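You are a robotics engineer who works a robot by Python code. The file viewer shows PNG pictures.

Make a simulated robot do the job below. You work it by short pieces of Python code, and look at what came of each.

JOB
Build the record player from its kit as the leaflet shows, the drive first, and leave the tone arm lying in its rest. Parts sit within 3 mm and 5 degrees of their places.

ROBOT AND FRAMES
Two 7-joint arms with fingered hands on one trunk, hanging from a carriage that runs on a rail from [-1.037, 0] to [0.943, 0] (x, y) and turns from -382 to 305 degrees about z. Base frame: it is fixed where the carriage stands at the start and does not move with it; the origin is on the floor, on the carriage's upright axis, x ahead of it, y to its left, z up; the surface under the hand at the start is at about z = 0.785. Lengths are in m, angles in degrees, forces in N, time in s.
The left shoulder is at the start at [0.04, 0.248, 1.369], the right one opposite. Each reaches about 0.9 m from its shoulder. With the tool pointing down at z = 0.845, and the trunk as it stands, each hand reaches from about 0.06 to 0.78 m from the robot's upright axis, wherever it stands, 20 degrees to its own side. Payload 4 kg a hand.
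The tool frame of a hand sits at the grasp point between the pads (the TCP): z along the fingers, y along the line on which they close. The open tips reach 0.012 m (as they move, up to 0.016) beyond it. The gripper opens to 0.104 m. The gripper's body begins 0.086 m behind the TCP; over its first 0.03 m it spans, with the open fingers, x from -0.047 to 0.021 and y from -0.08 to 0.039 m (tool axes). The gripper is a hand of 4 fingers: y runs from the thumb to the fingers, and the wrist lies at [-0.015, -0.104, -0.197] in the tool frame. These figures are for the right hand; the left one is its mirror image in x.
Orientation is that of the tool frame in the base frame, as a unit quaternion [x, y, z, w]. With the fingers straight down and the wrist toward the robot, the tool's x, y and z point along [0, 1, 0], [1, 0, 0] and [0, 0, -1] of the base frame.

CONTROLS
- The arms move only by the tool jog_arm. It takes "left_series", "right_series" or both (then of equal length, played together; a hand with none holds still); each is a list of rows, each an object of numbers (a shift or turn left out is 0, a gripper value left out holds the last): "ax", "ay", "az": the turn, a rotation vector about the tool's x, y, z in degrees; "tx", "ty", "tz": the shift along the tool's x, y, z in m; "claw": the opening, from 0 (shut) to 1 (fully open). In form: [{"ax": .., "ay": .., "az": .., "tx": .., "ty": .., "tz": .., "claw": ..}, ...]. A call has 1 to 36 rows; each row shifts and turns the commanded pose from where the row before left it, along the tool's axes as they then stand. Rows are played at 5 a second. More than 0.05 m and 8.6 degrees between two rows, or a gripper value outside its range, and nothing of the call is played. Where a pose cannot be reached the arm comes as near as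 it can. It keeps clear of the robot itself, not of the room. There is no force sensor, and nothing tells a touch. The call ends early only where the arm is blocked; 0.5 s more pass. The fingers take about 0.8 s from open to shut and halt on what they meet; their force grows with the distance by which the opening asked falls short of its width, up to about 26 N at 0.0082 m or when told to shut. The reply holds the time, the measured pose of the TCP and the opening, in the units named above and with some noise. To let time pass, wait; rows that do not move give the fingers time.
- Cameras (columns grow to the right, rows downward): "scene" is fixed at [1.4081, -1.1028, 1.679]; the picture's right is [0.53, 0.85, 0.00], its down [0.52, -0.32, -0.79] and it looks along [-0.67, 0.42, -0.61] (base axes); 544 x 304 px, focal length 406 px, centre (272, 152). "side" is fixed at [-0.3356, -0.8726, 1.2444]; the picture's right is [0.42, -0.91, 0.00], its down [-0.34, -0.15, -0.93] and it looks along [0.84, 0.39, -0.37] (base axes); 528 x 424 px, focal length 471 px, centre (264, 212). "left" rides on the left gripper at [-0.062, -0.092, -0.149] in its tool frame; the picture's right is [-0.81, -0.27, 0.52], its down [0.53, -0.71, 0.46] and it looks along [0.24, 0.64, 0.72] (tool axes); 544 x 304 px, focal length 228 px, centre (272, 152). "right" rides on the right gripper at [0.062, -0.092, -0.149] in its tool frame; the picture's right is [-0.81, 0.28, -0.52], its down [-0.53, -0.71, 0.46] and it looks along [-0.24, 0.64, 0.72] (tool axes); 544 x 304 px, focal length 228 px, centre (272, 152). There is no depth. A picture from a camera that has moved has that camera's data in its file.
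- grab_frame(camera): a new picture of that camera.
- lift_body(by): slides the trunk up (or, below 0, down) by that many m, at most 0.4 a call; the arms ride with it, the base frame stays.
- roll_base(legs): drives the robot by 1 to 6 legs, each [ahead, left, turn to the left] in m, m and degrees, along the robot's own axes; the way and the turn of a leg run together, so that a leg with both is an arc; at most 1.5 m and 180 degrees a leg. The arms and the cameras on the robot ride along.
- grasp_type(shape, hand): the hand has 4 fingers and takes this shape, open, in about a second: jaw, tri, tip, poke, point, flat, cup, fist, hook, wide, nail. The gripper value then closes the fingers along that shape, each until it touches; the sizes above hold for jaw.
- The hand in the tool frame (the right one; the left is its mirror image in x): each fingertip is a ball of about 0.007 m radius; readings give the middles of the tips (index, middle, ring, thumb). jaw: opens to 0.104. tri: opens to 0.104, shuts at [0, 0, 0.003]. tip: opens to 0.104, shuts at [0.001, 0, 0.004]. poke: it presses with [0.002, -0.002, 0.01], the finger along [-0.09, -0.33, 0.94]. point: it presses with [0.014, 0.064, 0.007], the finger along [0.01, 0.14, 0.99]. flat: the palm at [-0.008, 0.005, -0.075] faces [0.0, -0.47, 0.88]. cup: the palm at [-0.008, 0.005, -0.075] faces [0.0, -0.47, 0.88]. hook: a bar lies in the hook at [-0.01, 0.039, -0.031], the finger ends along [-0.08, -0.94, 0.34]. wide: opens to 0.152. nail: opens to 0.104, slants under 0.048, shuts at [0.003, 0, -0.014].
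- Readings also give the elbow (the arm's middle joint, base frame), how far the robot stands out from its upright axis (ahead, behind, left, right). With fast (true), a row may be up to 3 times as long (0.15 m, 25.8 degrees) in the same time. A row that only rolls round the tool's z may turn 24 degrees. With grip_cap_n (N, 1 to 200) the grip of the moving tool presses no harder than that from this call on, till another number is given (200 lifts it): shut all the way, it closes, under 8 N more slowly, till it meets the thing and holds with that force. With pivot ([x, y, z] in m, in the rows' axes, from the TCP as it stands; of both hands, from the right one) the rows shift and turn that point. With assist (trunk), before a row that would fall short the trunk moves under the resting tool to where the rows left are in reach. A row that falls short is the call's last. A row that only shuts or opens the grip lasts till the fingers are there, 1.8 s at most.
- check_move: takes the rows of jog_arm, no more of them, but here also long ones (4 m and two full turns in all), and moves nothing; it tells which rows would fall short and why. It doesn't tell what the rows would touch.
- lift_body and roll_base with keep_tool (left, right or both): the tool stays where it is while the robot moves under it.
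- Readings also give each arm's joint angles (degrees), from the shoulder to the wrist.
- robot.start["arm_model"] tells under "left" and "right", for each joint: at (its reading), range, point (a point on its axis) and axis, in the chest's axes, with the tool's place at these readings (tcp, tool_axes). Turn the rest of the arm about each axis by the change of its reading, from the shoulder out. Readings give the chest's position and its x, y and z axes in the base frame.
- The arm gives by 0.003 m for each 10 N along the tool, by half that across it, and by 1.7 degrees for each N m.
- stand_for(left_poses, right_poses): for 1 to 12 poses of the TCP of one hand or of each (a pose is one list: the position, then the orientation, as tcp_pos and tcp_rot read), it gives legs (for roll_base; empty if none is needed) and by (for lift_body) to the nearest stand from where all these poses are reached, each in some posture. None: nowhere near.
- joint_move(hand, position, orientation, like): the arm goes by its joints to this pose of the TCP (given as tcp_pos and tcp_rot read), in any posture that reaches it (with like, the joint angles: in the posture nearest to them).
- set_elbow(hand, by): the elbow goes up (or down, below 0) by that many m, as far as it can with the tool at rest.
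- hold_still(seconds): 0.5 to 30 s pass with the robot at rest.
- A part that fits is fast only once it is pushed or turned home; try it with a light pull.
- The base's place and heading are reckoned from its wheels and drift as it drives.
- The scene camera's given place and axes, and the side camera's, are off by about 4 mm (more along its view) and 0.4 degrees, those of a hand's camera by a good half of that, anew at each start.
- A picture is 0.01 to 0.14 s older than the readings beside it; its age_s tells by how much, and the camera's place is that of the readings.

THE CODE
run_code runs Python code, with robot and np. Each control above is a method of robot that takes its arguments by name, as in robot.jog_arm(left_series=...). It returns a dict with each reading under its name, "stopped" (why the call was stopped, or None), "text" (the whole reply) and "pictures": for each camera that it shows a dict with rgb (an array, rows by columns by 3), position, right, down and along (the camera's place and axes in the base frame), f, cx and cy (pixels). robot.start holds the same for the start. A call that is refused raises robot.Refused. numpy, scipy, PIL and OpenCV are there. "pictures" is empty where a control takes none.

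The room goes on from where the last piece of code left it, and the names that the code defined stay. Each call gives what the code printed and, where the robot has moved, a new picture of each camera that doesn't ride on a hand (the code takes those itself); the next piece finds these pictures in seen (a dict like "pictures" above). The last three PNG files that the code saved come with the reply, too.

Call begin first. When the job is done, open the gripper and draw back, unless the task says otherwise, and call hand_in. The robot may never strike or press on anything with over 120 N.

Request:
begin()

```text
The code runs in /workdir/runs/start0.
clock: 0.0
left_tcp_pos: [0.3829, -0.0686, 1.1146]
left_tcp_rot: [0.707, 0.707, 0.0, 0.0]
left_width: 0.1035
left_shape: jaw
left_fingertips: [[-0.0053, 0.0578, 0.0023], [0.0111, 0.0592, 0.0044], [0.0273, 0.0603, 0.0], [0.0008, -0.0591, 0.0017]]
left_joint angles: [18.5, -8.4, -53.4, 120.7, -21.7, -114.3, 41.9]
left_elbow: [0.1586, 0.1755, 1.0715]
right_tcp_pos: [0.3524, -0.402, 1.1299]
right_tcp_rot: [0.707, 0.707, 0.0, 0.0]
right_width: 0.1035
right_shape: jaw
right_fingertips: [[0.0069, 0.0584, 0.0027], [-0.0111, 0.0586, 0.0043], [-0.0277, 0.0584, -0.0003], [-0.0004, -0.0585, 0.0026]]
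right_joint angles: [9.6, 136.7, -41.3, 143.4, 35.7, -15.2, 88.9]
right_elbow: [0.0298, -0.4884, 1.5913]
trunk travel left (down, up): [-0.491, 0.272]
robot x, y, heading: [0.001, -0.0002, 0.3]
stands out: [0.459, 0.094, 0.312, 0.563]
chest position: [-0.0003, 0.0008, 1.3686]
chest axes: [[1.0, 0.0, 0.0], [0.0, 1.0, 0.0], [0.0, 0.0, 1.0]]
at 0 s; pictures: scene, side
```

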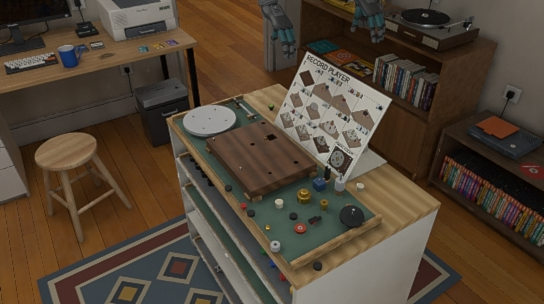

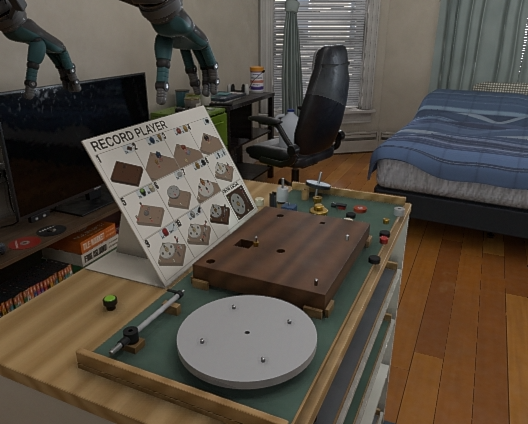

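```python
from PIL import Image
import json, time
print(robot.start.keys())
print(json.dumps(robot.start['arm_model'])[:3000])
def save(pic,name,scale=2,crop=None):
    a=pic['rgb'] if isinstance(pic,dict) else pic
    im=Image.fromarray(np.asarray(a).astype(np.uint8))
    if crop: im=im.crop(crop)
    im=im.resize((int(im.width*scale),int(im.height*scale)),Image.LANCZOS)
    im.save(name)
P={}
for c in ['left','right','scene','side']:
    r=robot.grab_frame(camera=c)
    P[c]=r['pictures'][c]
    print(c,{k:v for k,v in P[c].items() if k!='rgb'})
save(P['left'],'l.png');save(P['right'],'r.png');save(P['side'],'s.png',3,(60,90,420,424))
```

```text
dict_keys(['stopped', 'text', 'clock', 'left_tcp_pos', 'left_tcp_rot', 'left_width', 'left_shape', 'left_fingertips', 'left_joint angles', 'left_elbow', 'right_tcp_pos', 'right_tcp_rot', 'right_width', 'right_shape', 'right_fingertips', 'right_joint angles', 'right_elbow', 'trunk travel left (down, up)', 'robot x, y, heading', 'stands out', 'chest position', 'chest axes', 'pictures', 'arm_model'])
{"left": {"at": [18.49, -8.38, -53.36, 120.67, -21.71, -114.26, 41.87], "range": [[-66.0, 170.0], [-23.0, 147.0], [-147.0, 147.0], [2.0, 144.0], [-164.0, 164.0], [-115.0, 115.0], [-172.0, 172.0]], "point": [[0.04, 0.1765, 0.0], [0.04, 0.2483, 0.0], [0.0705, 0.2341, -0.0913], [0.1581, 0.1766, -0.2952], [0.2079, 0.0918, -0.2324], [0.2783, -0.0536, -0.0563], [0.3114, -0.0536, -0.1002]], "axis": [[0.0, -1.0, 0.0], [0.9484, 0.0, 0.3172], [-0.3138, 0.1457, 0.9382], [-0.7885, -0.5905, -0.1721], [-0.2948, 0.6084, -0.7368], [-0.533, -0.7447, -0.4017], [-0.6019, 0.0, 0.7986]], "slides": [false, false, false, false, false, false, false], "tcp": [0.3828, -0.0686, -0.2535], "tool_axes": [[-0.0001, 1.0, -0.0001], [1.0, 0.0001, 0.0001], [0.0001, -0.0001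, -1.0]]}, "right": {"at": [9.63, 136.7, -41.34, 143.35, 35.67, -15.22, 88.87], "range": [[-66.0, 170.0], [-23.0, 147.0], [-147.0, 147.0], [2.0, 144.0], [-164.0, 164.0], [-115.0, 115.0], [-172.0, 172.0]], "point": [[0.04, -0.1765, 0.0], [0.04, -0.2483, 0.0], [0.0282, -0.315, 0.0699], [0.0256, -0.4856, 0.223], [0.1093, -0.4804, 0.1419], [0.249, -0.4175, -0.0415], [0.2821, -0.4174, -0.0854]], "axis": [[0.0, -1.0, 0.0], [-0.9859, 0.0, -0.1672], [-0.1217, -0.6858, 0.7175], [0.5651, 0.5464, 0.6181], [0.5847, 0.2634, -0.7673], [0.7985, -0.0197, 0.6017], [0.6018, 0.001, -0.7987]], "slides": [false, false, false, false, false, false, false], "tcp": [0.3535, -0.4023, -0.2388], "tool_axes": [[-0.0006, 1.0, 0.0007], [1.0, 0.0006, 0.0], [0.0, 0.0007, -1.0]]}}
left {'position': array([ 0.2907, -0.1315,  1.263 ]), 'right': array([-0.275 , -0.8103, -0.5175]), 'down': array([-0.7123,  0.5332, -0.4564]), 'along': array([ 0.6458,  0.243 , -0.7238]), 'f': 227.9, 'cx': 272.0, 'cy': 152.0, 'age_s': 0.049}
right {'position': array([ 0.2631, -0.3402,  1.2782]), 'right': array([ 0.2743, -0.8101,  0.5182]), 'down': array([-0.7129, -0.5329, -0.4558]), 'along': array([ 0.6455, -0.2444, -0.7237]), 'f': 227.9, 'cx': 272.0, 'cy': 152.0, 'age_s': 0.052}
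scene {'position': array([ 1.4081, -1.1028,  1.679 ]), 'right': array([0.528 , 0.8493, 0.    ]), 'down': array([ 0.5191, -0.3227, -0.7914]), 'along': array([-0.6721,  0.4179, -0.6112]), 'f': 406.3, 'cx': 272.0, 'cy': 152.0, 'age_s': 0.036}
side {'position': array([-0.3356, -0.8726,  1.2444]), 'right': array([ 0.4174, -0.9087,  0.    ]), 'down': array([-0.3362, -0.1544, -0.929 ]), 'along': array([ 0.8442,  0.3878, -0.37  ]), 'f': 470.8, 'cx': 264.0, 'cy': 212.0, 'age_s': 0.032}
at 0 s; pictures: l.png, r.png, s.png
```

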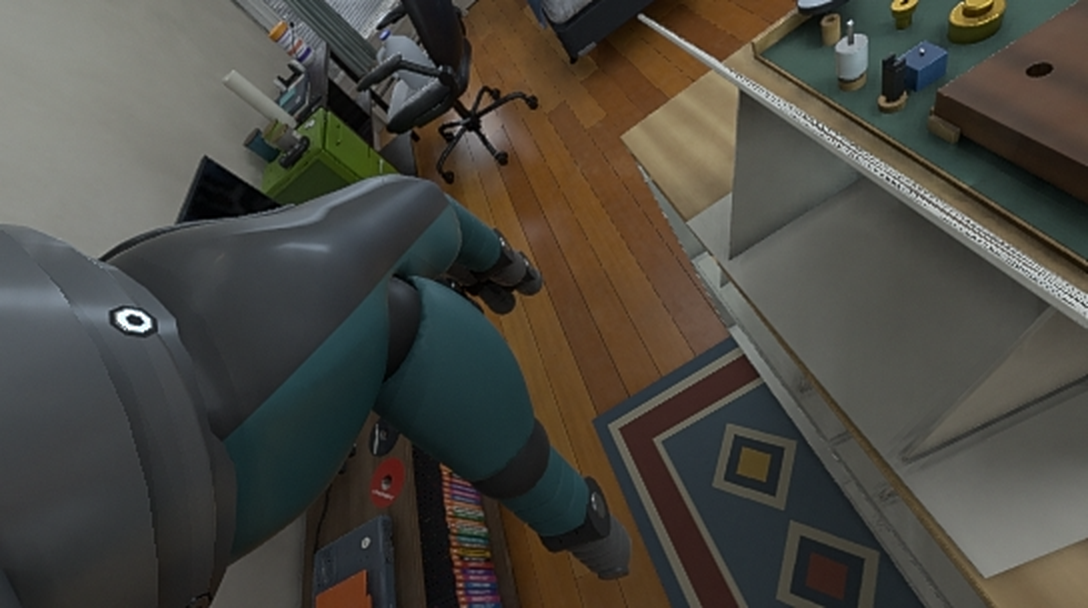

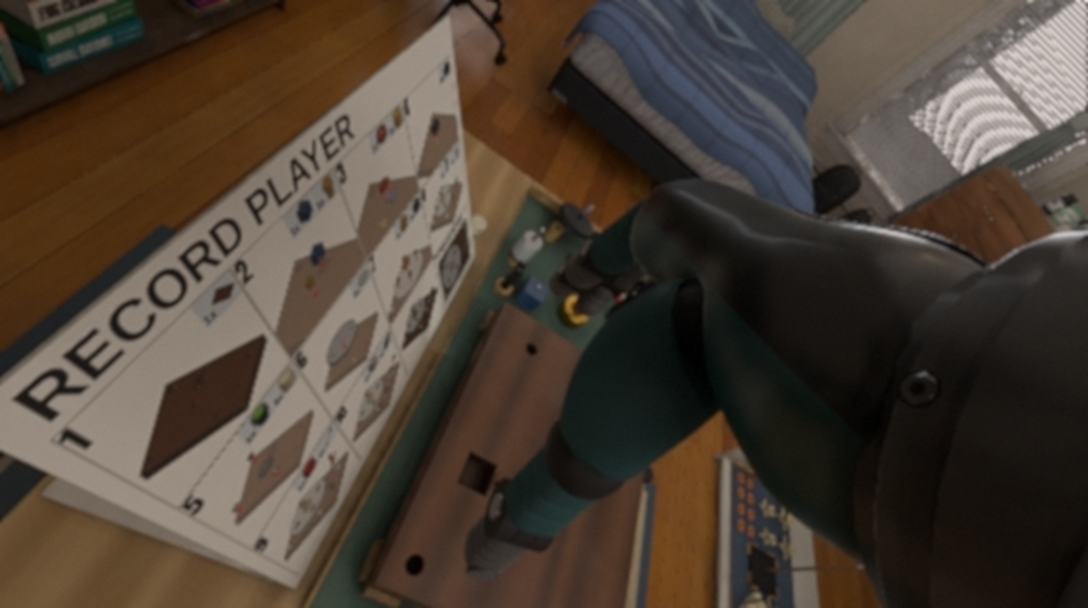

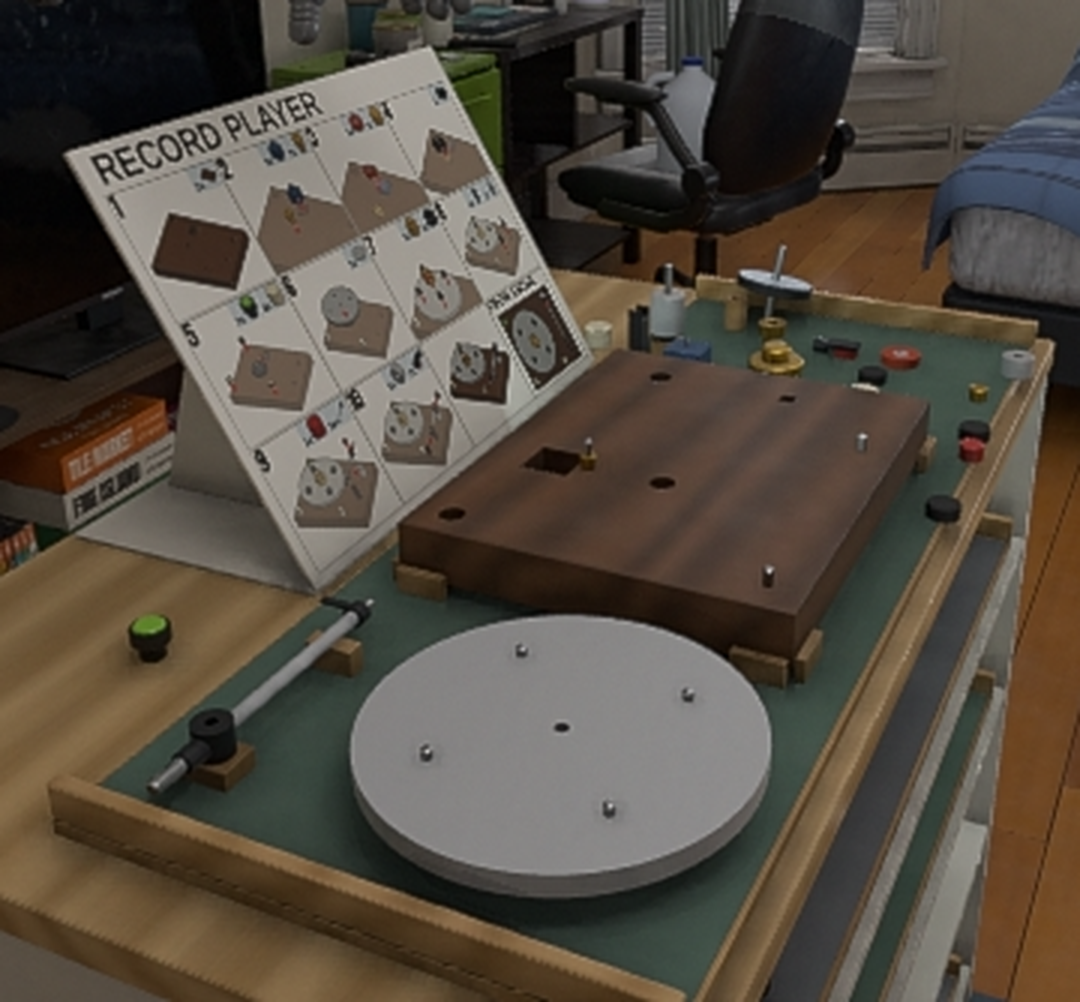

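```python
from scipy.spatial.transform import Rotation as Rot
import cv2
def ray(p,u,v):
    d=np.array(p['along'])+np.array(p['right'])*(u-p['cx'])/p['f']+np.array(p['down'])*(v-p['cy'])/p['f']
    return np.array(p['position']),d/np.linalg.norm(d)
def onz(p,u,v,z):
    o,d=ray(p,u,v); return o+d*(z-o[2])/d[2]
def proj(p,X):
    X=np.asarray(X,float)-np.array(p['position'])
    z=X@np.array(p['along'])
    return np.stack([p['cx']+p['f']*(X@np.array(p['right']))/z,p['cy']+p['f']*(X@np.array(p['down']))/z],-1)
def tri(obs):
    A=np.zeros((3,3));b=np.zeros(3)
    for p,u,v in obs:
        o,d=ray(p,u,v);M=np.eye(3)-np.outer(d,d);A+=M;b+=M@o
    X=np.linalg.solve(A,b)
    return X,[np.round(proj(p,X)-[u,v],1) for p,u,v in obs]
np.set_printoptions(precision=4,suppress=True,linewidth=150)
save(P['scene'],'sc.png',4,(150,30,450,304))
S=P['side'];C=P['scene']
print('leaflet TL',tri([(S,82,141),(C,306,52)]))
print('leaflet TR',tri([(S,203,106),(C,392,99)]))
print('leaflet BL',tri([(S,166,287),(C,274,124)]))
print('platter',tri([(S,247,332),(C,210,120)]))
print('green',tri([(S,110,299),(C,271,107)]))
print('red',tri([(S,360,208),(C,300,228)]))
print('sq hole',tri([(S,244,243),(C,271,137)]))
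```

```text
leaflet TL (array([ 0.269 , -0.2454,  1.0532]), [array([0.6, 1. ]), array([ 0.2, -0.5])])
leaflet TR (array([ 0.6916, -0.2309,  1.0545]), [array([-0.3, -0.4]), array([-0.1,  0.3])])
leaflet BL (array([ 0.2801, -0.3909,  0.7901]), [array([0.7, 0.7]), array([ 0.3, -0.4])])
platter (array([ 0.1744, -0.6131,  0.827 ]), [array([1.2, 1. ]), array([ 0.5, -0.4])])
green (array([ 0.1852, -0.3454,  0.8054]), [array([1.2, 1.3]), array([ 0.4, -0.6])])
red (array([ 0.79  , -0.6259,  0.8074]), [array([-0.2, -0.1]), array([-0.1,  0.1])])
sq hole (array([ 0.412 , -0.4867,  0.8429]), [array([0.5, 0.5]), array([ 0.2, -0.3])])
at 0 s; pictures: sc.png
```

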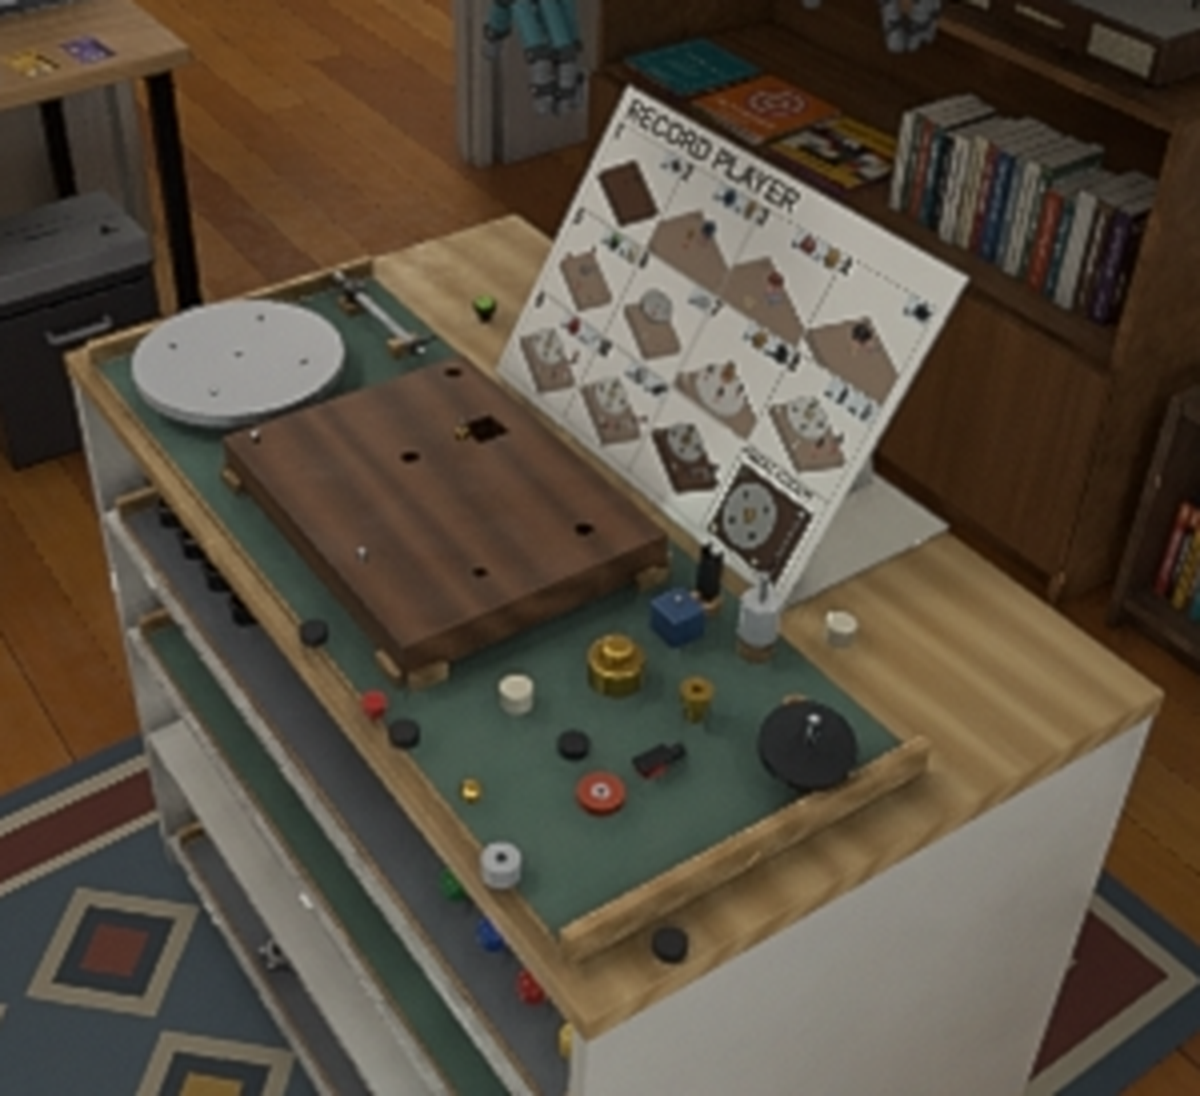

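```python
from scipy.optimize import least_squares
AM=robot.start['arm_model']
def fk(hand,q,full=False):
    m=AM[hand];R=np.eye(3);t=np.zeros(3);pts=[]
    for i in range(7):
        p=np.array(m['point'][i]);a=np.array(m['axis'][i]);a=a/np.linalg.norm(a)
        pts.append(R@p+t)
        Ri=Rot.from_rotvec(a*np.radians(q[i]-m['at'][i])).as_matrix()
        t=t+R@(p-Ri@p);R=R@Ri
    pos=R@np.array(m['tcp'])+t;Rt=R@np.array(m['tool_axes']).T
    return (pos,Rt,np.array(pts)) if full else (pos,Rt)
def Rz(d): return Rot.from_euler('z',d,degrees=True).as_matrix()
def ik(hand,pos,R,stand,q0=None,n=12,seed=0):
    # stand=(x,heading,chest z)
    Rc=Rz(stand[1]);c=np.array([stand[0],0,stand[2]])
    p=Rc.T@(np.array(pos)-c);Rr=Rc.T@R
    rg=np.array(AM[hand]['range']);mid=rg.mean(1);half=(rg[:,1]-rg[:,0])/2
    def res(q):
        a,b=fk(hand,q)
        return np.r_[(a-p)*1000,Rot.from_matrix(b@Rr.T).as_rotvec()*300,0.3*((q-mid)/half)**3]
    rs=np.random.RandomState(seed);out=[]
    starts=([np.clip(q0,rg[:,0]+1.1,rg[:,1]-1.1)] if q0 is not None else [])+[mid+half*rs.uniform(-.8,.8,7) for _ in range(n)]
    for s in starts:
        r=least_squares(res,s,bounds=(rg[:,0]+1,rg[:,1]-1),max_nfev=60)
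        if np.linalg.norm(r.fun[:6])<2:
            pts=fk(hand,r.x,True)[2]@Rc.T+c
            out.append((round(float(np.min(half-abs(r.x-mid))),1),np.round(r.x,0),pts[3],pts[5]))
    out.sort(key=lambda a:-a[0]);return out
ST=dict(robot.start)
def upd(r):
    for k,v in r.items():
        if k not in('pictures','text'): ST[k]=v
    if r.get('stopped'): print('STOPPED:',r['stopped'])
    return r
def pose(h): return np.array(ST[h+'_tcp_pos']),Rot.from_quat(ST[h+'_tcp_rot']).as_matrix()
def quat(R): return [float(x) for x in Rot.from_matrix(R).as_quat()]
def Rdown(yaw):
    # fingers down, tool y pointing along heading yaw
    return Rz(yaw)@np.array([[0,1,0],[1,0,0],[0,0,-1.]])
CAM={}
for h in('left','right'):
    p,R=pose(h);c=P[h]
    CAM[h]=(R.T@(c['position']-p),R.T@np.stack([c['right'],c['down'],c['along']],1))
    print(h,CAM[h])
def tool_for_cam(h,cpos,target,roll_up=(0,0,1),roll=0):
    a=np.array(target,float)-cpos;a/=np.linalg.norm(a)
    r=np.cross(a,roll_up);r/=np.linalg.norm(r);d=np.cross(a,r)
    Rc=np.stack([r,d,a],1)@Rz(roll)
    R=Rc@CAM[h][1].T
    R=Rot.from_matrix(R).as_matrix()
    return np.array(cpos)-R@CAM[h][0],R
nl=np.array([0,-0.87,0.495]);Lc=np.array([0.483,-0.312,0.922])
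t0=time.time()
for roll in(0,40,-40):
    p,R=tool_for_cam('left',Lc+nl*0.28,Lc,roll=roll)
    print(roll,p,R[:,2],R[:,1])
    for stand in[(0.3,-90,1.45),(0.6,-135,1.45),(0.9,-170,1.45)]:
        o=ik('left',p,R,stand,n=4)
        print('  ',stand,o[:1])
print(time.time()-t0)
print(r['text'])
```

```text
left (array([-0.0629, -0.0922, -0.1484]), array([[-0.8103,  0.5332,  0.243 ],
       [-0.275 , -0.7123,  0.6458],
       [ 0.5175,  0.4564,  0.7238]]))
right (array([ 0.0618, -0.0893, -0.1483]), array([[-0.8101, -0.5329, -0.2444],
       [ 0.2743, -0.7129,  0.6455],
       [-0.5182,  0.4558,  0.7237]]))
0 [ 0.4835 -0.4148  0.9395] [ 0.5175  0.4034 -0.7547] [-0.275   0.9135  0.2997]
   (0.3, -90, 1.45) []
   (0.6, -135, 1.45) [(14.2, array([  56.,   22., -101.,   39.,  -48.,  101.,   77.]), array([ 0.6338, -0.4513,  1.2708]), array([ 0.398 , -0.5906,  1.0483]))]
   (0.9, -170, 1.45) []
40 [ 0.4605 -0.4108  0.9465] [ 0.103   0.2917 -0.9509] [0.2472 0.9185 0.3085]
   (0.3, -90, 1.45) [(8.5, array([  64.,   10., -109.,   48.,  -72.,  107.,   25.]), array([ 0.5763, -0.3281,  1.3002]), array([ 0.3999, -0.5603,  1.1015]))]
   (0.6, -135, 1.45) [(31.1, array([  69.,   31., -116.,   63.,  -43.,   83.,   46.]), array([ 0.6591, -0.4945,  1.3317]), array([ 0.3999, -0.5603,  1.1015]))]
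   (0.9, -170, 1.45) []
-40 [ 0.5062 -0.4105  0.947 ] [ 0.6898  0.6207 -0.3727] [-0.6685  0.7437  0.0012]
   (0.3, -90, 1.45) []
   (0.6, -135, 1.45) [(1.0, array([ 54.,   2., 146.,  12.,  66., 114.,  94.]), array([ 0.5931, -0.4008,  1.2411]), array([ 0.4364, -0.6138,  1.0074]))]
   (0.9, -170, 1.45) []
5.970682621002197
taken
at 0 s; pictures: none, as the robot has not moved
```

```python
r=upd(robot.lift_body(by=0.2));
r=upd(robot.roll_base(legs=[[0.6,0,0],[0,0,-135]]));print(r['text'])
def grab(c):
    r=robot.grab_frame(camera=c);return r['pictures'][c]
save(grab('left'),'l.png');save(grab('right'),'r.png')
```

```text
clock: 11.6
left_tcp_pos: [0.2878, -0.2447, 1.314]
left_tcp_rot: [0.937, -0.349, 0.0, 0.0]
left_width: 0.1035
left_shape: jaw
left_fingertips: [[-0.0053, 0.0578, 0.0023], [0.0111, 0.0592, 0.0044], [0.0273, 0.0603, 0.0], [0.0008, -0.0591, 0.0017]]
left_joint angles: [18.6, -8.5, -53.3, 120.7, -21.7, -114.3, 41.8]
left_elbow: [0.6197, -0.2343, 1.2729]
right_tcp_pos: [0.0543, -0.0042, 1.3303]
right_tcp_rot: [0.937, -0.349, 0.0, 0.0]
right_width: 0.1035
right_shape: jaw
right_fingertips: [[0.0069, 0.0584, 0.0027], [-0.0111, 0.0586, 0.0043], [-0.0277, 0.0584, -0.0003], [-0.0004, -0.0585, 0.0026]]
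right_joint angles: [9.7, 136.9, -41.3, 143.4, 35.9, -15.1, 88.8]
right_elbow: [0.207, 0.2978, 1.7923]
trunk travel left (down, up): [-0.69, 0.073]
robot x, y, heading: [0.5915, -0.0015, -130.5]
stands out: [0.459, 0.094, 0.312, 0.562]
chest position: [0.5901, -0.0004, 1.5678]
chest axes: [[-0.6536, -0.7568, 0.0], [0.7568, -0.6536, -0.0001], [0.0, -0.0001, 1.0]]
at 12 s; pictures: scene, side, l.png, r.png
```

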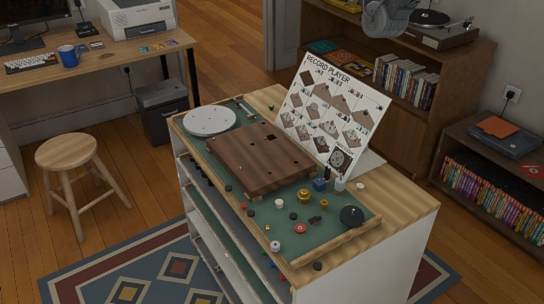

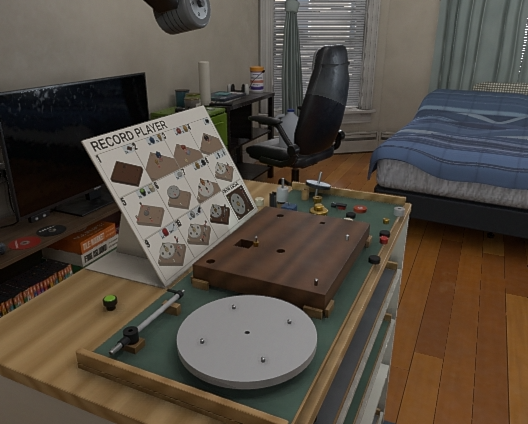

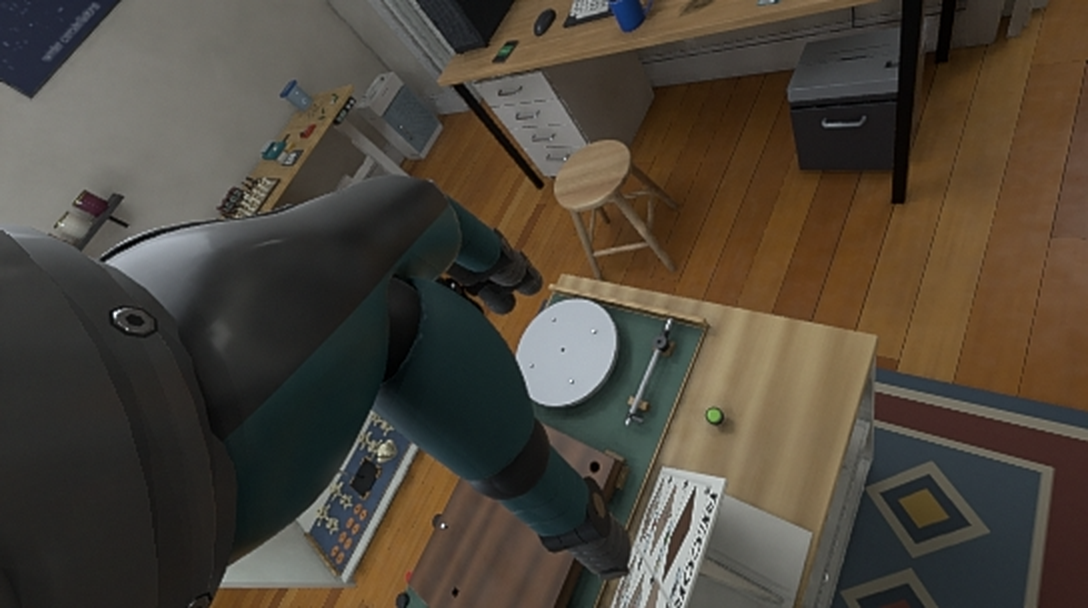

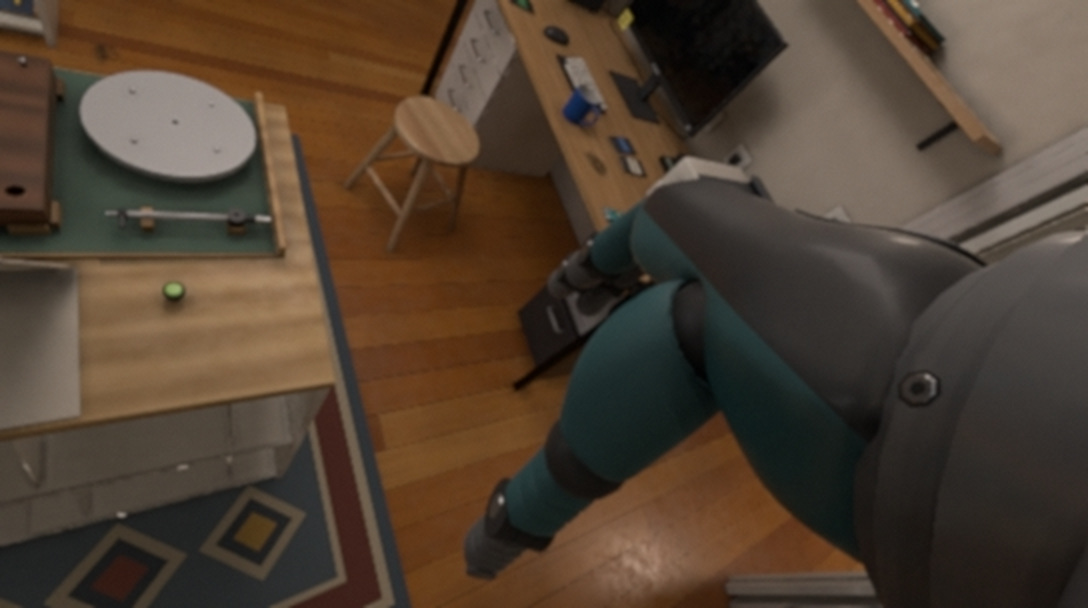

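```python
r=robot.grab_frame(camera='left');print(r.keys())
L=[];Cp=[]
for i in range(6):
    r=upd(robot.hold_still(seconds=0.5));L.append(r['left_tcp_pos']+r['left_tcp_rot']+r['robot x, y, heading']+r['chest position']+r['left_joint angles'])
    c=grab('left');Cp.append(np.r_[c['position'],c['along']])
print(np.array(L));print(np.array(Cp))
def stand():
    ax=np.array(ST['chest axes']);return (ST['chest position'][0],np.degrees(np.arctan2(ax[0][1],ax[0][0])),ST['chest position'][2])
CAMT={'left':np.array([-0.062,-0.092,-0.149]),'right':np.array([0.062,-0.092,-0.149])}
for h in CAM: CAM[h]=(CAMT[h],Rot.from_matrix(CAM[h][1]).as_matrix())
def tool_for_pix(h,cpos,target,uv=(272,152),up=(0,0,1),roll=0):
    a=np.array(target,float)-cpos;a/=np.linalg.norm(a)
    r=np.cross(a,up);r/=np.linalg.norm(r);d=np.cross(a,r)
    Rv=np.stack([r,d,a],1)@Rz(roll)
    v=np.array([(uv[0]-272)/227.9,(uv[1]-152)/227.9,1]);v/=np.linalg.norm(v)
    ax=np.cross(v,[0,0,1]);s=np.linalg.norm(ax)
    Q=Rot.from_rotvec(ax/s*np.arcsin(s)).as_matrix() if s>1e-9 else np.eye(3)
    R=Rv@Q@CAM[h][1].T
    return np.array(cpos)-R@CAM[h][0],R
for roll in(20,40,60):
    p,R=tool_for_pix('left',Lc+nl*0.28+[0,0,0.03],Lc,(370,130),roll=roll)
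    print(roll,p,R[:,2],R[:,1])
    print('  ',ik('left',p,R,(0.59,-130.8,1.47),n=4)[:1])
```

```text
dict_keys(['stopped', 'text', 'taken', 'pictures'])
[[   0.2881   -0.245     1.314     0.937    -0.349     0.        0.        0.5915   -0.0015 -130.5       0.5901   -0.0005    1.5678   18.5
    -8.4     -53.3     120.7     -21.7    -114.3      41.8   ]
 [   0.2881   -0.245     1.314     0.937    -0.349     0.        0.        0.5915   -0.0015 -130.5       0.5901   -0.0005    1.5678   18.5
    -8.4     -53.3     120.7     -21.7    -114.3      41.8   ]
 [   0.2881   -0.245     1.314     0.937    -0.349     0.        0.        0.5915   -0.0015 -130.5       0.5901   -0.0005    1.5678   18.5
    -8.4     -53.3     120.7     -21.7    -114.3      41.8   ]
 [   0.2881   -0.245     1.314     0.937    -0.349     0.        0.        0.5915   -0.0015 -130.5       0.5901   -0.0005    1.5678   18.5
    -8.4     -53.3     120.7     -21.7    -114.3      41.8   ]
 [   0.2881   -0.245     1.314     0.937    -0.349     0.        0.        0.5915   -0.0015 -130.5       0.5901   -0.0005    1.5678   18.5
    -8.4     -53.3     120.7     -21.7    -114.3      41.8   ]
 [   0.2881   -0.245     1.314     0.937    -0.349     0.        0.        0.5915   -0.0015 -130.5       0.5901   -0.0005    1.5678   18.5
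    -8.4     -53.3     120.7     -21.7    -114.3      41.8   ]]
[[ 0.3014 -0.135   1.4641 -0.2355 -0.6471 -0.7251]
 [ 0.3014 -0.135   1.4641 -0.2356 -0.6471 -0.7251]
 [ 0.3014 -0.135   1.4641 -0.2356 -0.6471 -0.7251]
 [ 0.3014 -0.135   1.4641 -0.2356 -0.6471 -0.7251]
 [ 0.3014 -0.135   1.4641 -0.2356 -0.6471 -0.7251]
 [ 0.3014 -0.135   1.4641 -0.2356 -0.6471 -0.7251]]
20 [ 0.3999 -0.4345  0.9769] [ 0.0065  0.3578 -0.9338] [-0.2637  0.9014  0.3436]
   [(32.1, array([ 57.,  28., -89.,  52., -49.,  83.,  66.]), array([ 0.6812, -0.4641,  1.3042]), array([ 0.4117, -0.6029,  1.1236]))]
40 [ 0.3965 -0.4175  1.0014] [-0.1868  0.3759 -0.9076] [0.0243 0.9254 0.3783]
   [(35.2, array([ 62.,  32., -99.,  61., -40.,  80.,  48.]), array([ 0.6952, -0.4819,  1.3312]), array([ 0.4161, -0.589 ,  1.1437]))]
60 [ 0.4035 -0.4008  1.0255] [-0.3576  0.4305 -0.8287] [0.3093 0.8919 0.3299]
   [(36.3, array([  67.,   36., -104.,   70.,  -35.,   79.,   29.]), array([ 0.713 , -0.4943,  1.3531]), array([ 0.4285, -0.5768,  1.1612]))]
at 15 s; pictures: scene, side
```

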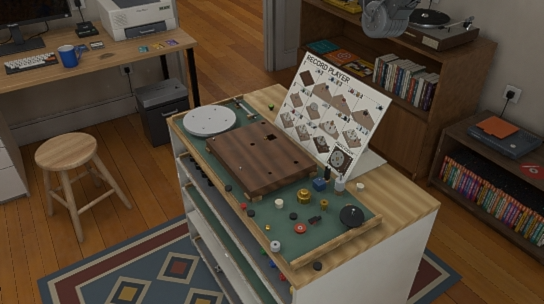

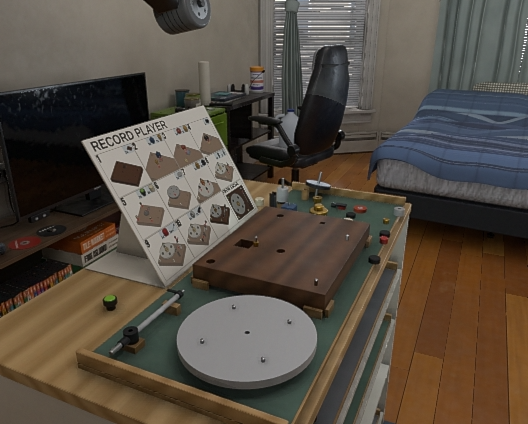

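```python
upd(robot.grasp_type(shape='fist',hand='left'))
p,R=tool_for_pix('left',Lc+nl*0.28+[0,0,0.03],Lc,(370,130),roll=30)
p1=p+[0,-0.04,0.27]
o=ik('left',p1,R,stand(),q0=[60,30,-95,60,-45,80,55],n=2);print(o)
r=upd(robot.joint_move(hand='left',position=list(map(float,p1)),orientation=quat(R),like=[float(x) for x in o[0][1]]));print(r['text'])
save(grab('left'),'l.png')
```

```text
[(27.0, array([ 75.,  41., -92.,  72., -39.,  88.,  71.]), array([ 0.7289, -0.5098,  1.4971]), array([ 0.4128, -0.6358,  1.4038])), (27.0, array([ 75.,  41., -92.,  72., -39.,  88.,  71.]), array([ 0.7289, -0.5098,  1.4972]), array([ 0.4128, -0.6358,  1.4038])), (1.0, array([104., -20., 146.,  72.,  70., 106.,  12.]), array([ 0.4802, -0.3648,  1.6195]), array([ 0.4128, -0.6358,  1.4038]))]
clock: 21.5
left_tcp_pos: [0.3974, -0.4662, 1.259]
left_tcp_rot: [-0.07, 0.979, 0.188, -0.036]
left_width: 0.0
left_shape: fist
left_fingertips: [[-0.0064, -0.0048, -0.0577], [0.0101, -0.0083, -0.0576], [0.0245, -0.0106, -0.0633], [-0.0203, 0.0178, -0.0198]]
left_joint angles: [75.0, 41.2, -92.4, 72.6, -38.8, 87.8, 71.0]
left_elbow: [0.7331, -0.5102, 1.5001]
right_tcp_pos: [0.0543, -0.0046, 1.3302]
right_tcp_rot: [0.938, -0.348, 0.0, 0.0]
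right_width: 0.1035
right_shape: jaw
right_fingertips: [[0.0069, 0.0584, 0.0027], [-0.0111, 0.0586, 0.0043], [-0.0277, 0.0584, -0.0003], [-0.0004, -0.0585, 0.0026]]
right_joint angles: [9.7, 136.9, -41.3, 143.4, 35.9, -15.1, 88.8]
right_elbow: [0.2056, 0.2988, 1.7912]
trunk travel left (down, up): [-0.69, 0.073]
robot x, y, heading: [0.5915, -0.0015, -130.5]
stands out: [0.653, 0.094, 0.508, 0.562]
chest position: [0.5901, -0.0005, 1.5679]
chest axes: [[-0.6531, -0.7573, -0.0001], [0.7573, -0.6531, 0.0], [0.0, -0.0001, 1.0]]
at 22 s; pictures: scene, side, l.png
```

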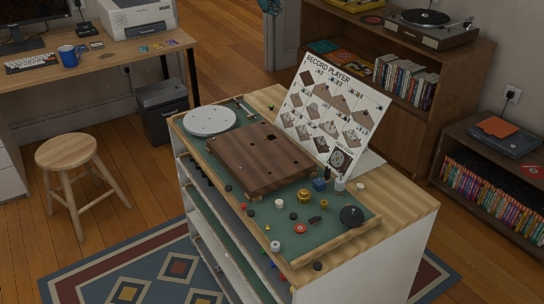

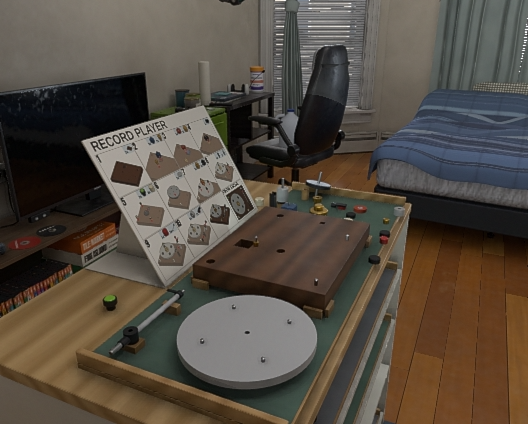

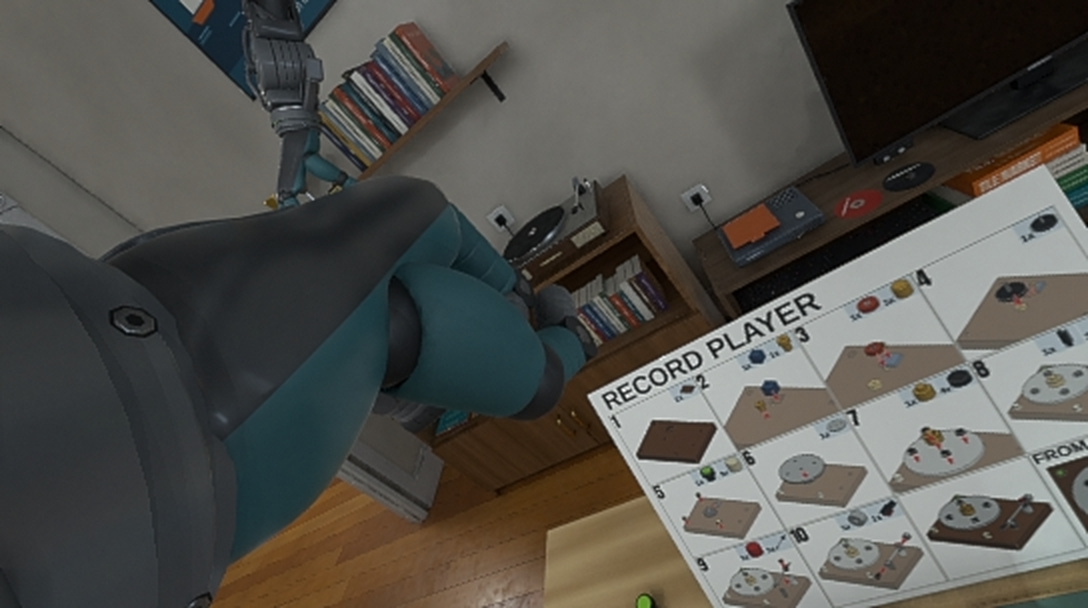

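```python
CMD={'left':(p1.copy(),R.copy()),'right':pose('right')}
def mkrows(p0,R0,p1,R1,step=0.03,astep=6,claw=None,nmin=1):
    dR=Rot.from_matrix(R0.T@R1).as_rotvec();ang=np.degrees(np.linalg.norm(dR))
    n=int(max(nmin,np.ceil(np.linalg.norm(p1-p0)/step),np.ceil(ang/astep)))
    rows=[];Rk=R0.copy();dRk=Rot.from_rotvec(dR/n).as_matrix()
    for k in range(n):
        t=Rk.T@((p1-p0)/n);a=np.degrees(dR/n)
        row=dict(tx=float(t[0]),ty=float(t[1]),tz=float(t[2]),ax=float(a[0]),ay=float(a[1]),az=float(a[2]))
        if claw is not None: row['claw']=float(claw)
        rows.append(row);Rk=Rk@dRk
    return rows
def err(h):
    p,R=pose(h);return np.round((p-CMD[h][0])*1000,1),np.round(np.degrees(Rot.from_matrix(R@CMD[h][1].T).as_rotvec()),1)
def goto(h,p,R=None,step=0.03,astep=6,claw=None,quiet=False,**kw):
    p0,R0=CMD[h];p=np.array(p,float);R=R0 if R is None else R
    rows=mkrows(p0,R0,p,R,step,astep,claw)
    for i in range(0,len(rows),36):
        r=upd(robot.jog_arm(**{h+'_series':rows[i:i+36]},**kw))
        if r['stopped']: break
    CMD[h]=(p.copy(),R.copy())
    e=err(h)
    if not quiet or r['stopped'] or np.linalg.norm(e[0])>3: print(h,'at',pose(h)[0],'err mm/deg',*e,'w',ST[h+'_width'])
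    if r['stopped']: print(r['text'][-400:]);CMD[h]=pose(h)
    return r
def body(by,**kw):
    z0=ST['chest position'][2]
    r=upd(robot.lift_body(by=by,**kw))
    for h in CMD:
        if kw.get('keep_tool') not in(h,'both'): CMD[h]=(CMD[h][0]+[0,0,by],CMD[h][1])
    return r
body(-0.12)
print(err('left'),err('right'))
goto('left',p,R)
LP=[grab('left')];save(LP[0],'l.png')
```

```text
(array([-0.3, -0.3,  0.6]), array([0.1, 0.2, 0.2])) (array([ 0.1, -1.1,  0.7]), array([0., 0., 0.]))
left at [ 0.3947 -0.4233  0.9887] err mm/deg [-2.2  2.8 -0.3] [0.1 0.2 0.2] w 0.0
at 25 s; pictures: scene, side, l.png
```

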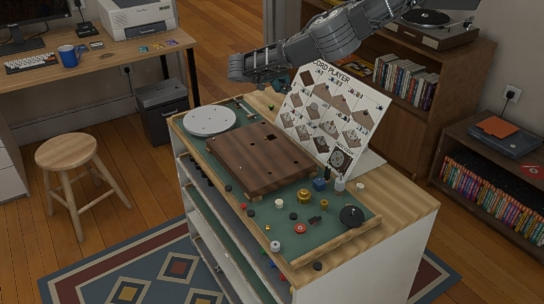

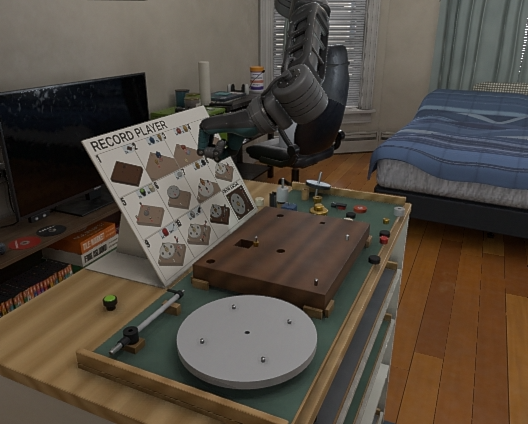

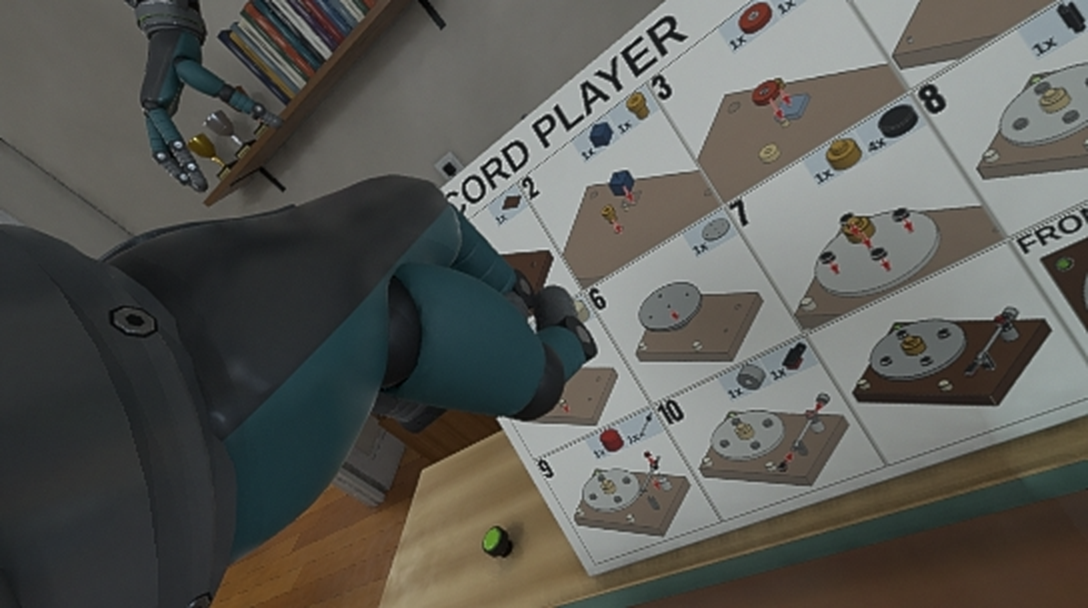

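```python
_AX={h:np.array(AM[h]['axis'])/np.linalg.norm(AM[h]['axis'],axis=1)[:,None] for h in AM}
_PT={h:np.array(AM[h]['point']) for h in AM}
_K={h:[np.array([[0,-a[2],a[1]],[a[2],0,-a[0]],[-a[1],a[0],0]]) for a in _AX[h]] for h in AM}
_K2={h:[k@k for k in _K[h]] for h in AM}
_TR={h:Rot.from_matrix(np.array(AM[h]['tool_axes']).T).as_matrix() for h in AM}
I3=np.eye(3)
def fkj(h,q):
    R=I3;t=np.zeros(3);pts=np.zeros((7,3));axs=np.zeros((7,3));d=np.radians(np.array(q)-AM[h]['at'])
    for i in range(7):
        p=_PT[h][i];pts[i]=R@p+t;axs[i]=R@_AX[h][i]
        Ri=I3+np.sin(d[i])*_K[h][i]+(1-np.cos(d[i]))*_K2[h][i]
        t=t+R@(p-Ri@p);R=R@Ri
    pos=R@AM[h]['tcp']+t
    J=np.vstack([np.cross(axs,pos-pts).T,axs.T])
    return pos,R@_TR[h],J,pts
def logR(R):
    c=np.clip((np.trace(R)-1)/2,-1,1);th=np.arccos(c)
    if th>3.1: return Rot.from_matrix(R).as_rotvec()
    v=np.array([R[2,1]-R[1,2],R[0,2]-R[2,0],R[1,0]-R[0,1]])/2
    return v if th<1e-6 else v*th/np.sin(th)
def ik1(h,pos,R,st,q0,it=40):
    Rc=Rz(st[1]);c=np.array([st[0],0,st[2]]);p=Rc.T@(np.array(pos)-c);Rr=Rc.T@R
    rg=np.array(AM[h]['range']);mid=rg.mean(1);half=(rg[:,1]-rg[:,0])/2
    q=np.array(q0,float);W=np.array([1,1,1,.3,.3,.3])
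    for k in range(it):
        a,b,J,pts=fkj(h,q);e=np.r_[p-a,logR(Rr@b.T)]*W;J=J*W[:,None]
        Jp=J.T@np.linalg.inv(J@J.T+1e-4*np.eye(6))
        g=-((q-mid)/half)**5*(0.5 if k<it-8 else 0)
        dq=Jp@e+(np.eye(7)-Jp@J)@g
        m=np.abs(dq).max()
        if m>0.4:dq*=0.4/m
        q=np.clip(q+np.degrees(dq),rg[:,0],rg[:,1])
    a,b,J,pts=fkj(h,q);e=np.r_[p-a,logR(Rr@b.T)]*W
    if np.linalg.norm(e)>0.002: return None
    pts=pts@Rc.T+c
    return (round(float(np.min(half-abs(q-mid))),1),np.round(q,0),pts[3],pts[5])
def ikm(h,pos,R,st,q0=None,n=6,seed=0):
    rg=np.array(AM[h]['range']);mid=rg.mean(1);half=(rg[:,1]-rg[:,0])/2;rs=np.random.RandomState(seed)
    S_=([q0] if q0 is not None else [])+[mid+half*rs.uniform(-.7,.7,7) for _ in range(n)]
    o=[x for x in (ik1(h,pos,R,st,s) for s in S_) if x];o.sort(key=lambda a:-a[0]);return o
TL=np.array([0.269,-0.2454,1.0532]);TR=np.array([0.6916,-0.2309,1.0545]);BL=np.array([0.2801,-0.3909,0.7901])
ex=(TR-TL);LW=np.linalg.norm(ex);ex/=LW;ey=BL-TL;ey-=ex*(ey@ex);LH=np.linalg.norm(ey);ey/=LH;nl=np.cross(ey,ex);print(nl,LW,LH)
import itertools
def box(a,b): return np.array(list(itertools.product(*zip(a,b))))
def handpts(h,shape='fist'):
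    b={'fist':box([-0.047,-0.052,-0.129],[0.028,0.041,-0.012]),'jaw':box([-0.047,-0.068,-0.129],[0.024,0.074,0.011])}[shape]
    b=np.vstack([b,box([0.04,-0.115,-0.175],[0.085,-0.07,-0.13]),box([-0.06,-0.15,-0.24],[0.03,-0.06,-0.15])])
    if h=='left': b=b*[-1,1,1]
    return b
def rect(pic,o,e1,e2,w,hh,res):
    uu,vv=np.meshgrid(np.arange(int(w/res))*res,np.arange(int(hh/res))*res)
    X=o+uu[...,None]*e1+vv[...,None]*e2;m=proj(pic,X).astype(np.float32)-0.5
    return cv2.remap(np.asarray(pic['rgb']),m[...,0],m[...,1],cv2.INTER_CUBIC)
def pc(i,j): return TL+ex*LW*(0.125+0.25*j)+ey*LH*[0.27,0.56,0.84][i]
t0=time.time();PV={}
for i in range(3):
  for j in range(4):
    best=None
    for d in(0.17,0.19,0.21,0.24):
      for up in(0,0.04,0.08):
        for roll in(-30,0,30,60):
            pp,RR=tool_for_pix('left',pc(i,j)+nl*d-ey*up,pc(i,j),(440,135),roll=roll)
            H=handpts('left')@RR.T+pp
            if ((H-TL)@nl).min()<0.022 or H[:,2].min()<0.895: continue
            o=ik1('left',pp,RR,stand(),ST['left_joint angles'],it=20)
            if o and o[0]>12:
                sc=np.hypot(d,up)+abs(roll-20)*1e-4
                if best is None or sc<best[0]: best=(sc,d,up,roll,pp,RR,o)
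      if best: break
    PV[i,j]=best;print(i,j,best and (best[1:5],best[6]))
print(time.time()-t0)
```

```text
[ 0.0285 -0.8742  0.4847] 0.4228506828657132 0.3008106228681254
0 0 ((0.17, 0.04, -30, array([ 0.2575, -0.3694,  0.933 ])), (34.6, array([ 61.,  12., -97.,  48., -57.,  53., 128.]), array([ 0.5959, -0.428 ,  1.2859]), array([ 0.2969, -0.4978,  1.1119])))
0 1 ((0.17, 0.04, -30, array([ 0.3631, -0.3658,  0.9333])), (39.2, array([  62.,   32., -102.,   76.,  -60.,   45.,  133.]), array([ 0.6985, -0.4797,  1.3039]), array([ 0.4026, -0.4941,  1.1123])))
0 2 ((0.17, 0.04, -30, array([ 0.4688, -0.3622,  0.9337])), (39.4, array([  57.,   49., -101.,   93.,  -67.,   43.,  133.]), array([ 0.7971, -0.4866,  1.3151]), array([ 0.5082, -0.4905,  1.1126])))
0 3 ((0.17, 0.04, -30, array([ 0.5744, -0.3586,  0.934 ])), (40.5, array([ 47.,  65., -95., 104., -69.,  43., 126.]), array([ 0.8873, -0.4665,  1.335 ]), array([ 0.6139, -0.4869,  1.1129])))
1 0 ((0.17, 0.08, 0, array([ 0.221 , -0.3909,  0.9134])), (27.6, array([ 57.,   5., -89.,  36., -62.,  56.,  92.]), array([ 0.5699, -0.3962,  1.2708]), array([ 0.2776, -0.4981,  1.1013])))
1 1 ((0.17, 0.08, 0, array([ 0.3266, -0.3873,  0.9137])), (51.4, array([ 55.,  28., -93.,  70., -67.,  47., 101.]), array([ 0.6884, -0.4616,  1.2758]), array([ 0.3832, -0.4945,  1.1017])))
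1 2 ((0.17, 0.08, 0, array([ 0.4323, -0.3836,  0.914 ])), (54.5, array([ 51.,  46., -93.,  89., -70.,  43., 101.]), array([ 0.7869, -0.4754,  1.2903]), array([ 0.4889, -0.4909,  1.102 ])))
1 3 ((0.17, 0.08, 0, array([ 0.5379, -0.38  ,  0.9144])), (43.7, array([ 44.,  61., -90., 100., -70.,  41.,  94.]), array([ 0.8746, -0.4639,  1.3158]), array([ 0.5945, -0.4873,  1.1023])))
2 0 None
2 1 ((0.21, 0.04, 60, array([ 0.3395, -0.374 ,  0.9292])), (28.2, array([ 50.,  17., -84.,  39., -43.,  87.,  21.]), array([ 0.6429, -0.4221,  1.2443]), array([ 0.3909, -0.5612,  1.0403])))
2 2 ((0.21, 0.04, 60, array([ 0.4451, -0.3704,  0.9295])), (34.3, array([ 44.,  38., -84.,  65., -44.,  81.,  22.]), array([ 0.7579, -0.454 ,  1.2538]), array([ 0.4965, -0.5576,  1.0406])))
2 3 ((0.21, 0.04, 60, array([ 0.5508, -0.3668,  0.9299])), (35.7, array([ 39.,  53., -84.,  78., -44.,  79.,  17.]), array([ 0.8436, -0.4553,  1.2786]), array([ 0.6022, -0.554 ,  1.041 ])))
0.5240216255187988
at 25 s; pictures: none, as the robot has not moved
```

```python
print(proj(LP[0],np.array([BL,TL,TR]))*2)
PI={}
def panelimg(i,j,res=0.00022):
    return rect(PI[i,j],pc(i,j)-ex*0.06-ey*0.052,ex,ey,0.12,0.104,res)
for i,j in[(0,0),(0,1),(0,2),(0,3),(1,3),(1,2),(1,1),(1,0)]:
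    b=PV[i,j];goto('left',b[4]+nl*0.008,b[5]);PI[i,j]=grab('left')
im=np.vstack([np.hstack([panelimg(0,0),panelimg(0,1)]),np.hstack([panelimg(0,2),panelimg(0,3)])]);save(im,'a.png',1.2)
im=np.vstack([np.hstack([panelimg(1,0),panelimg(1,1)]),np.hstack([panelimg(1,2),panelimg(1,3)])]);save(im,'b.png',1.2)
save(PI[1,2],'l.png')
```

```text
[[ 591.4139  579.5728]
 [ 378.2994  240.4002]
 [1015.5266 -297.9399]]
left at [ 0.2575 -0.3758  0.936 ] err mm/deg [-0.2  0.6 -0.9] [ 0.1 -0.2  0.2] w 0.0
left at [ 0.364  -0.3725  0.9384] err mm/deg [0.7 0.3 1.2] [-0.1 -0.2  0.2] w 0.0
left at [ 0.472  -0.3674  0.9396] err mm/deg [3.  1.8 2.1] [-0.1 -0.2  0.2] w 0.0
left at [ 0.5754 -0.3636  0.9407] err mm/deg [0.8 2.  2.8] [-0.1 -0.2  0.2] w 0.0
left at [ 0.5402 -0.3875  0.9174] err mm/deg [ 2.1 -0.5 -0.8] [0.2 0.  0. ] w 0.0
left at [ 0.4336 -0.3896  0.9193] err mm/deg [1.1 1.  1.4] [ 0.1 -0.   0. ] w 0.0
left at [ 0.3277 -0.3949  0.9193] err mm/deg [ 0.9 -0.6  1.7] [ 0.1 -0.   0. ] w 0.0
left at [ 0.2217 -0.3983  0.916 ] err mm/deg [ 0.5 -0.4 -1.3] [ 0.2 -0.1  0. ] w 0.0
at 37 s; pictures: scene, side, a.png, b.png, l.png
```

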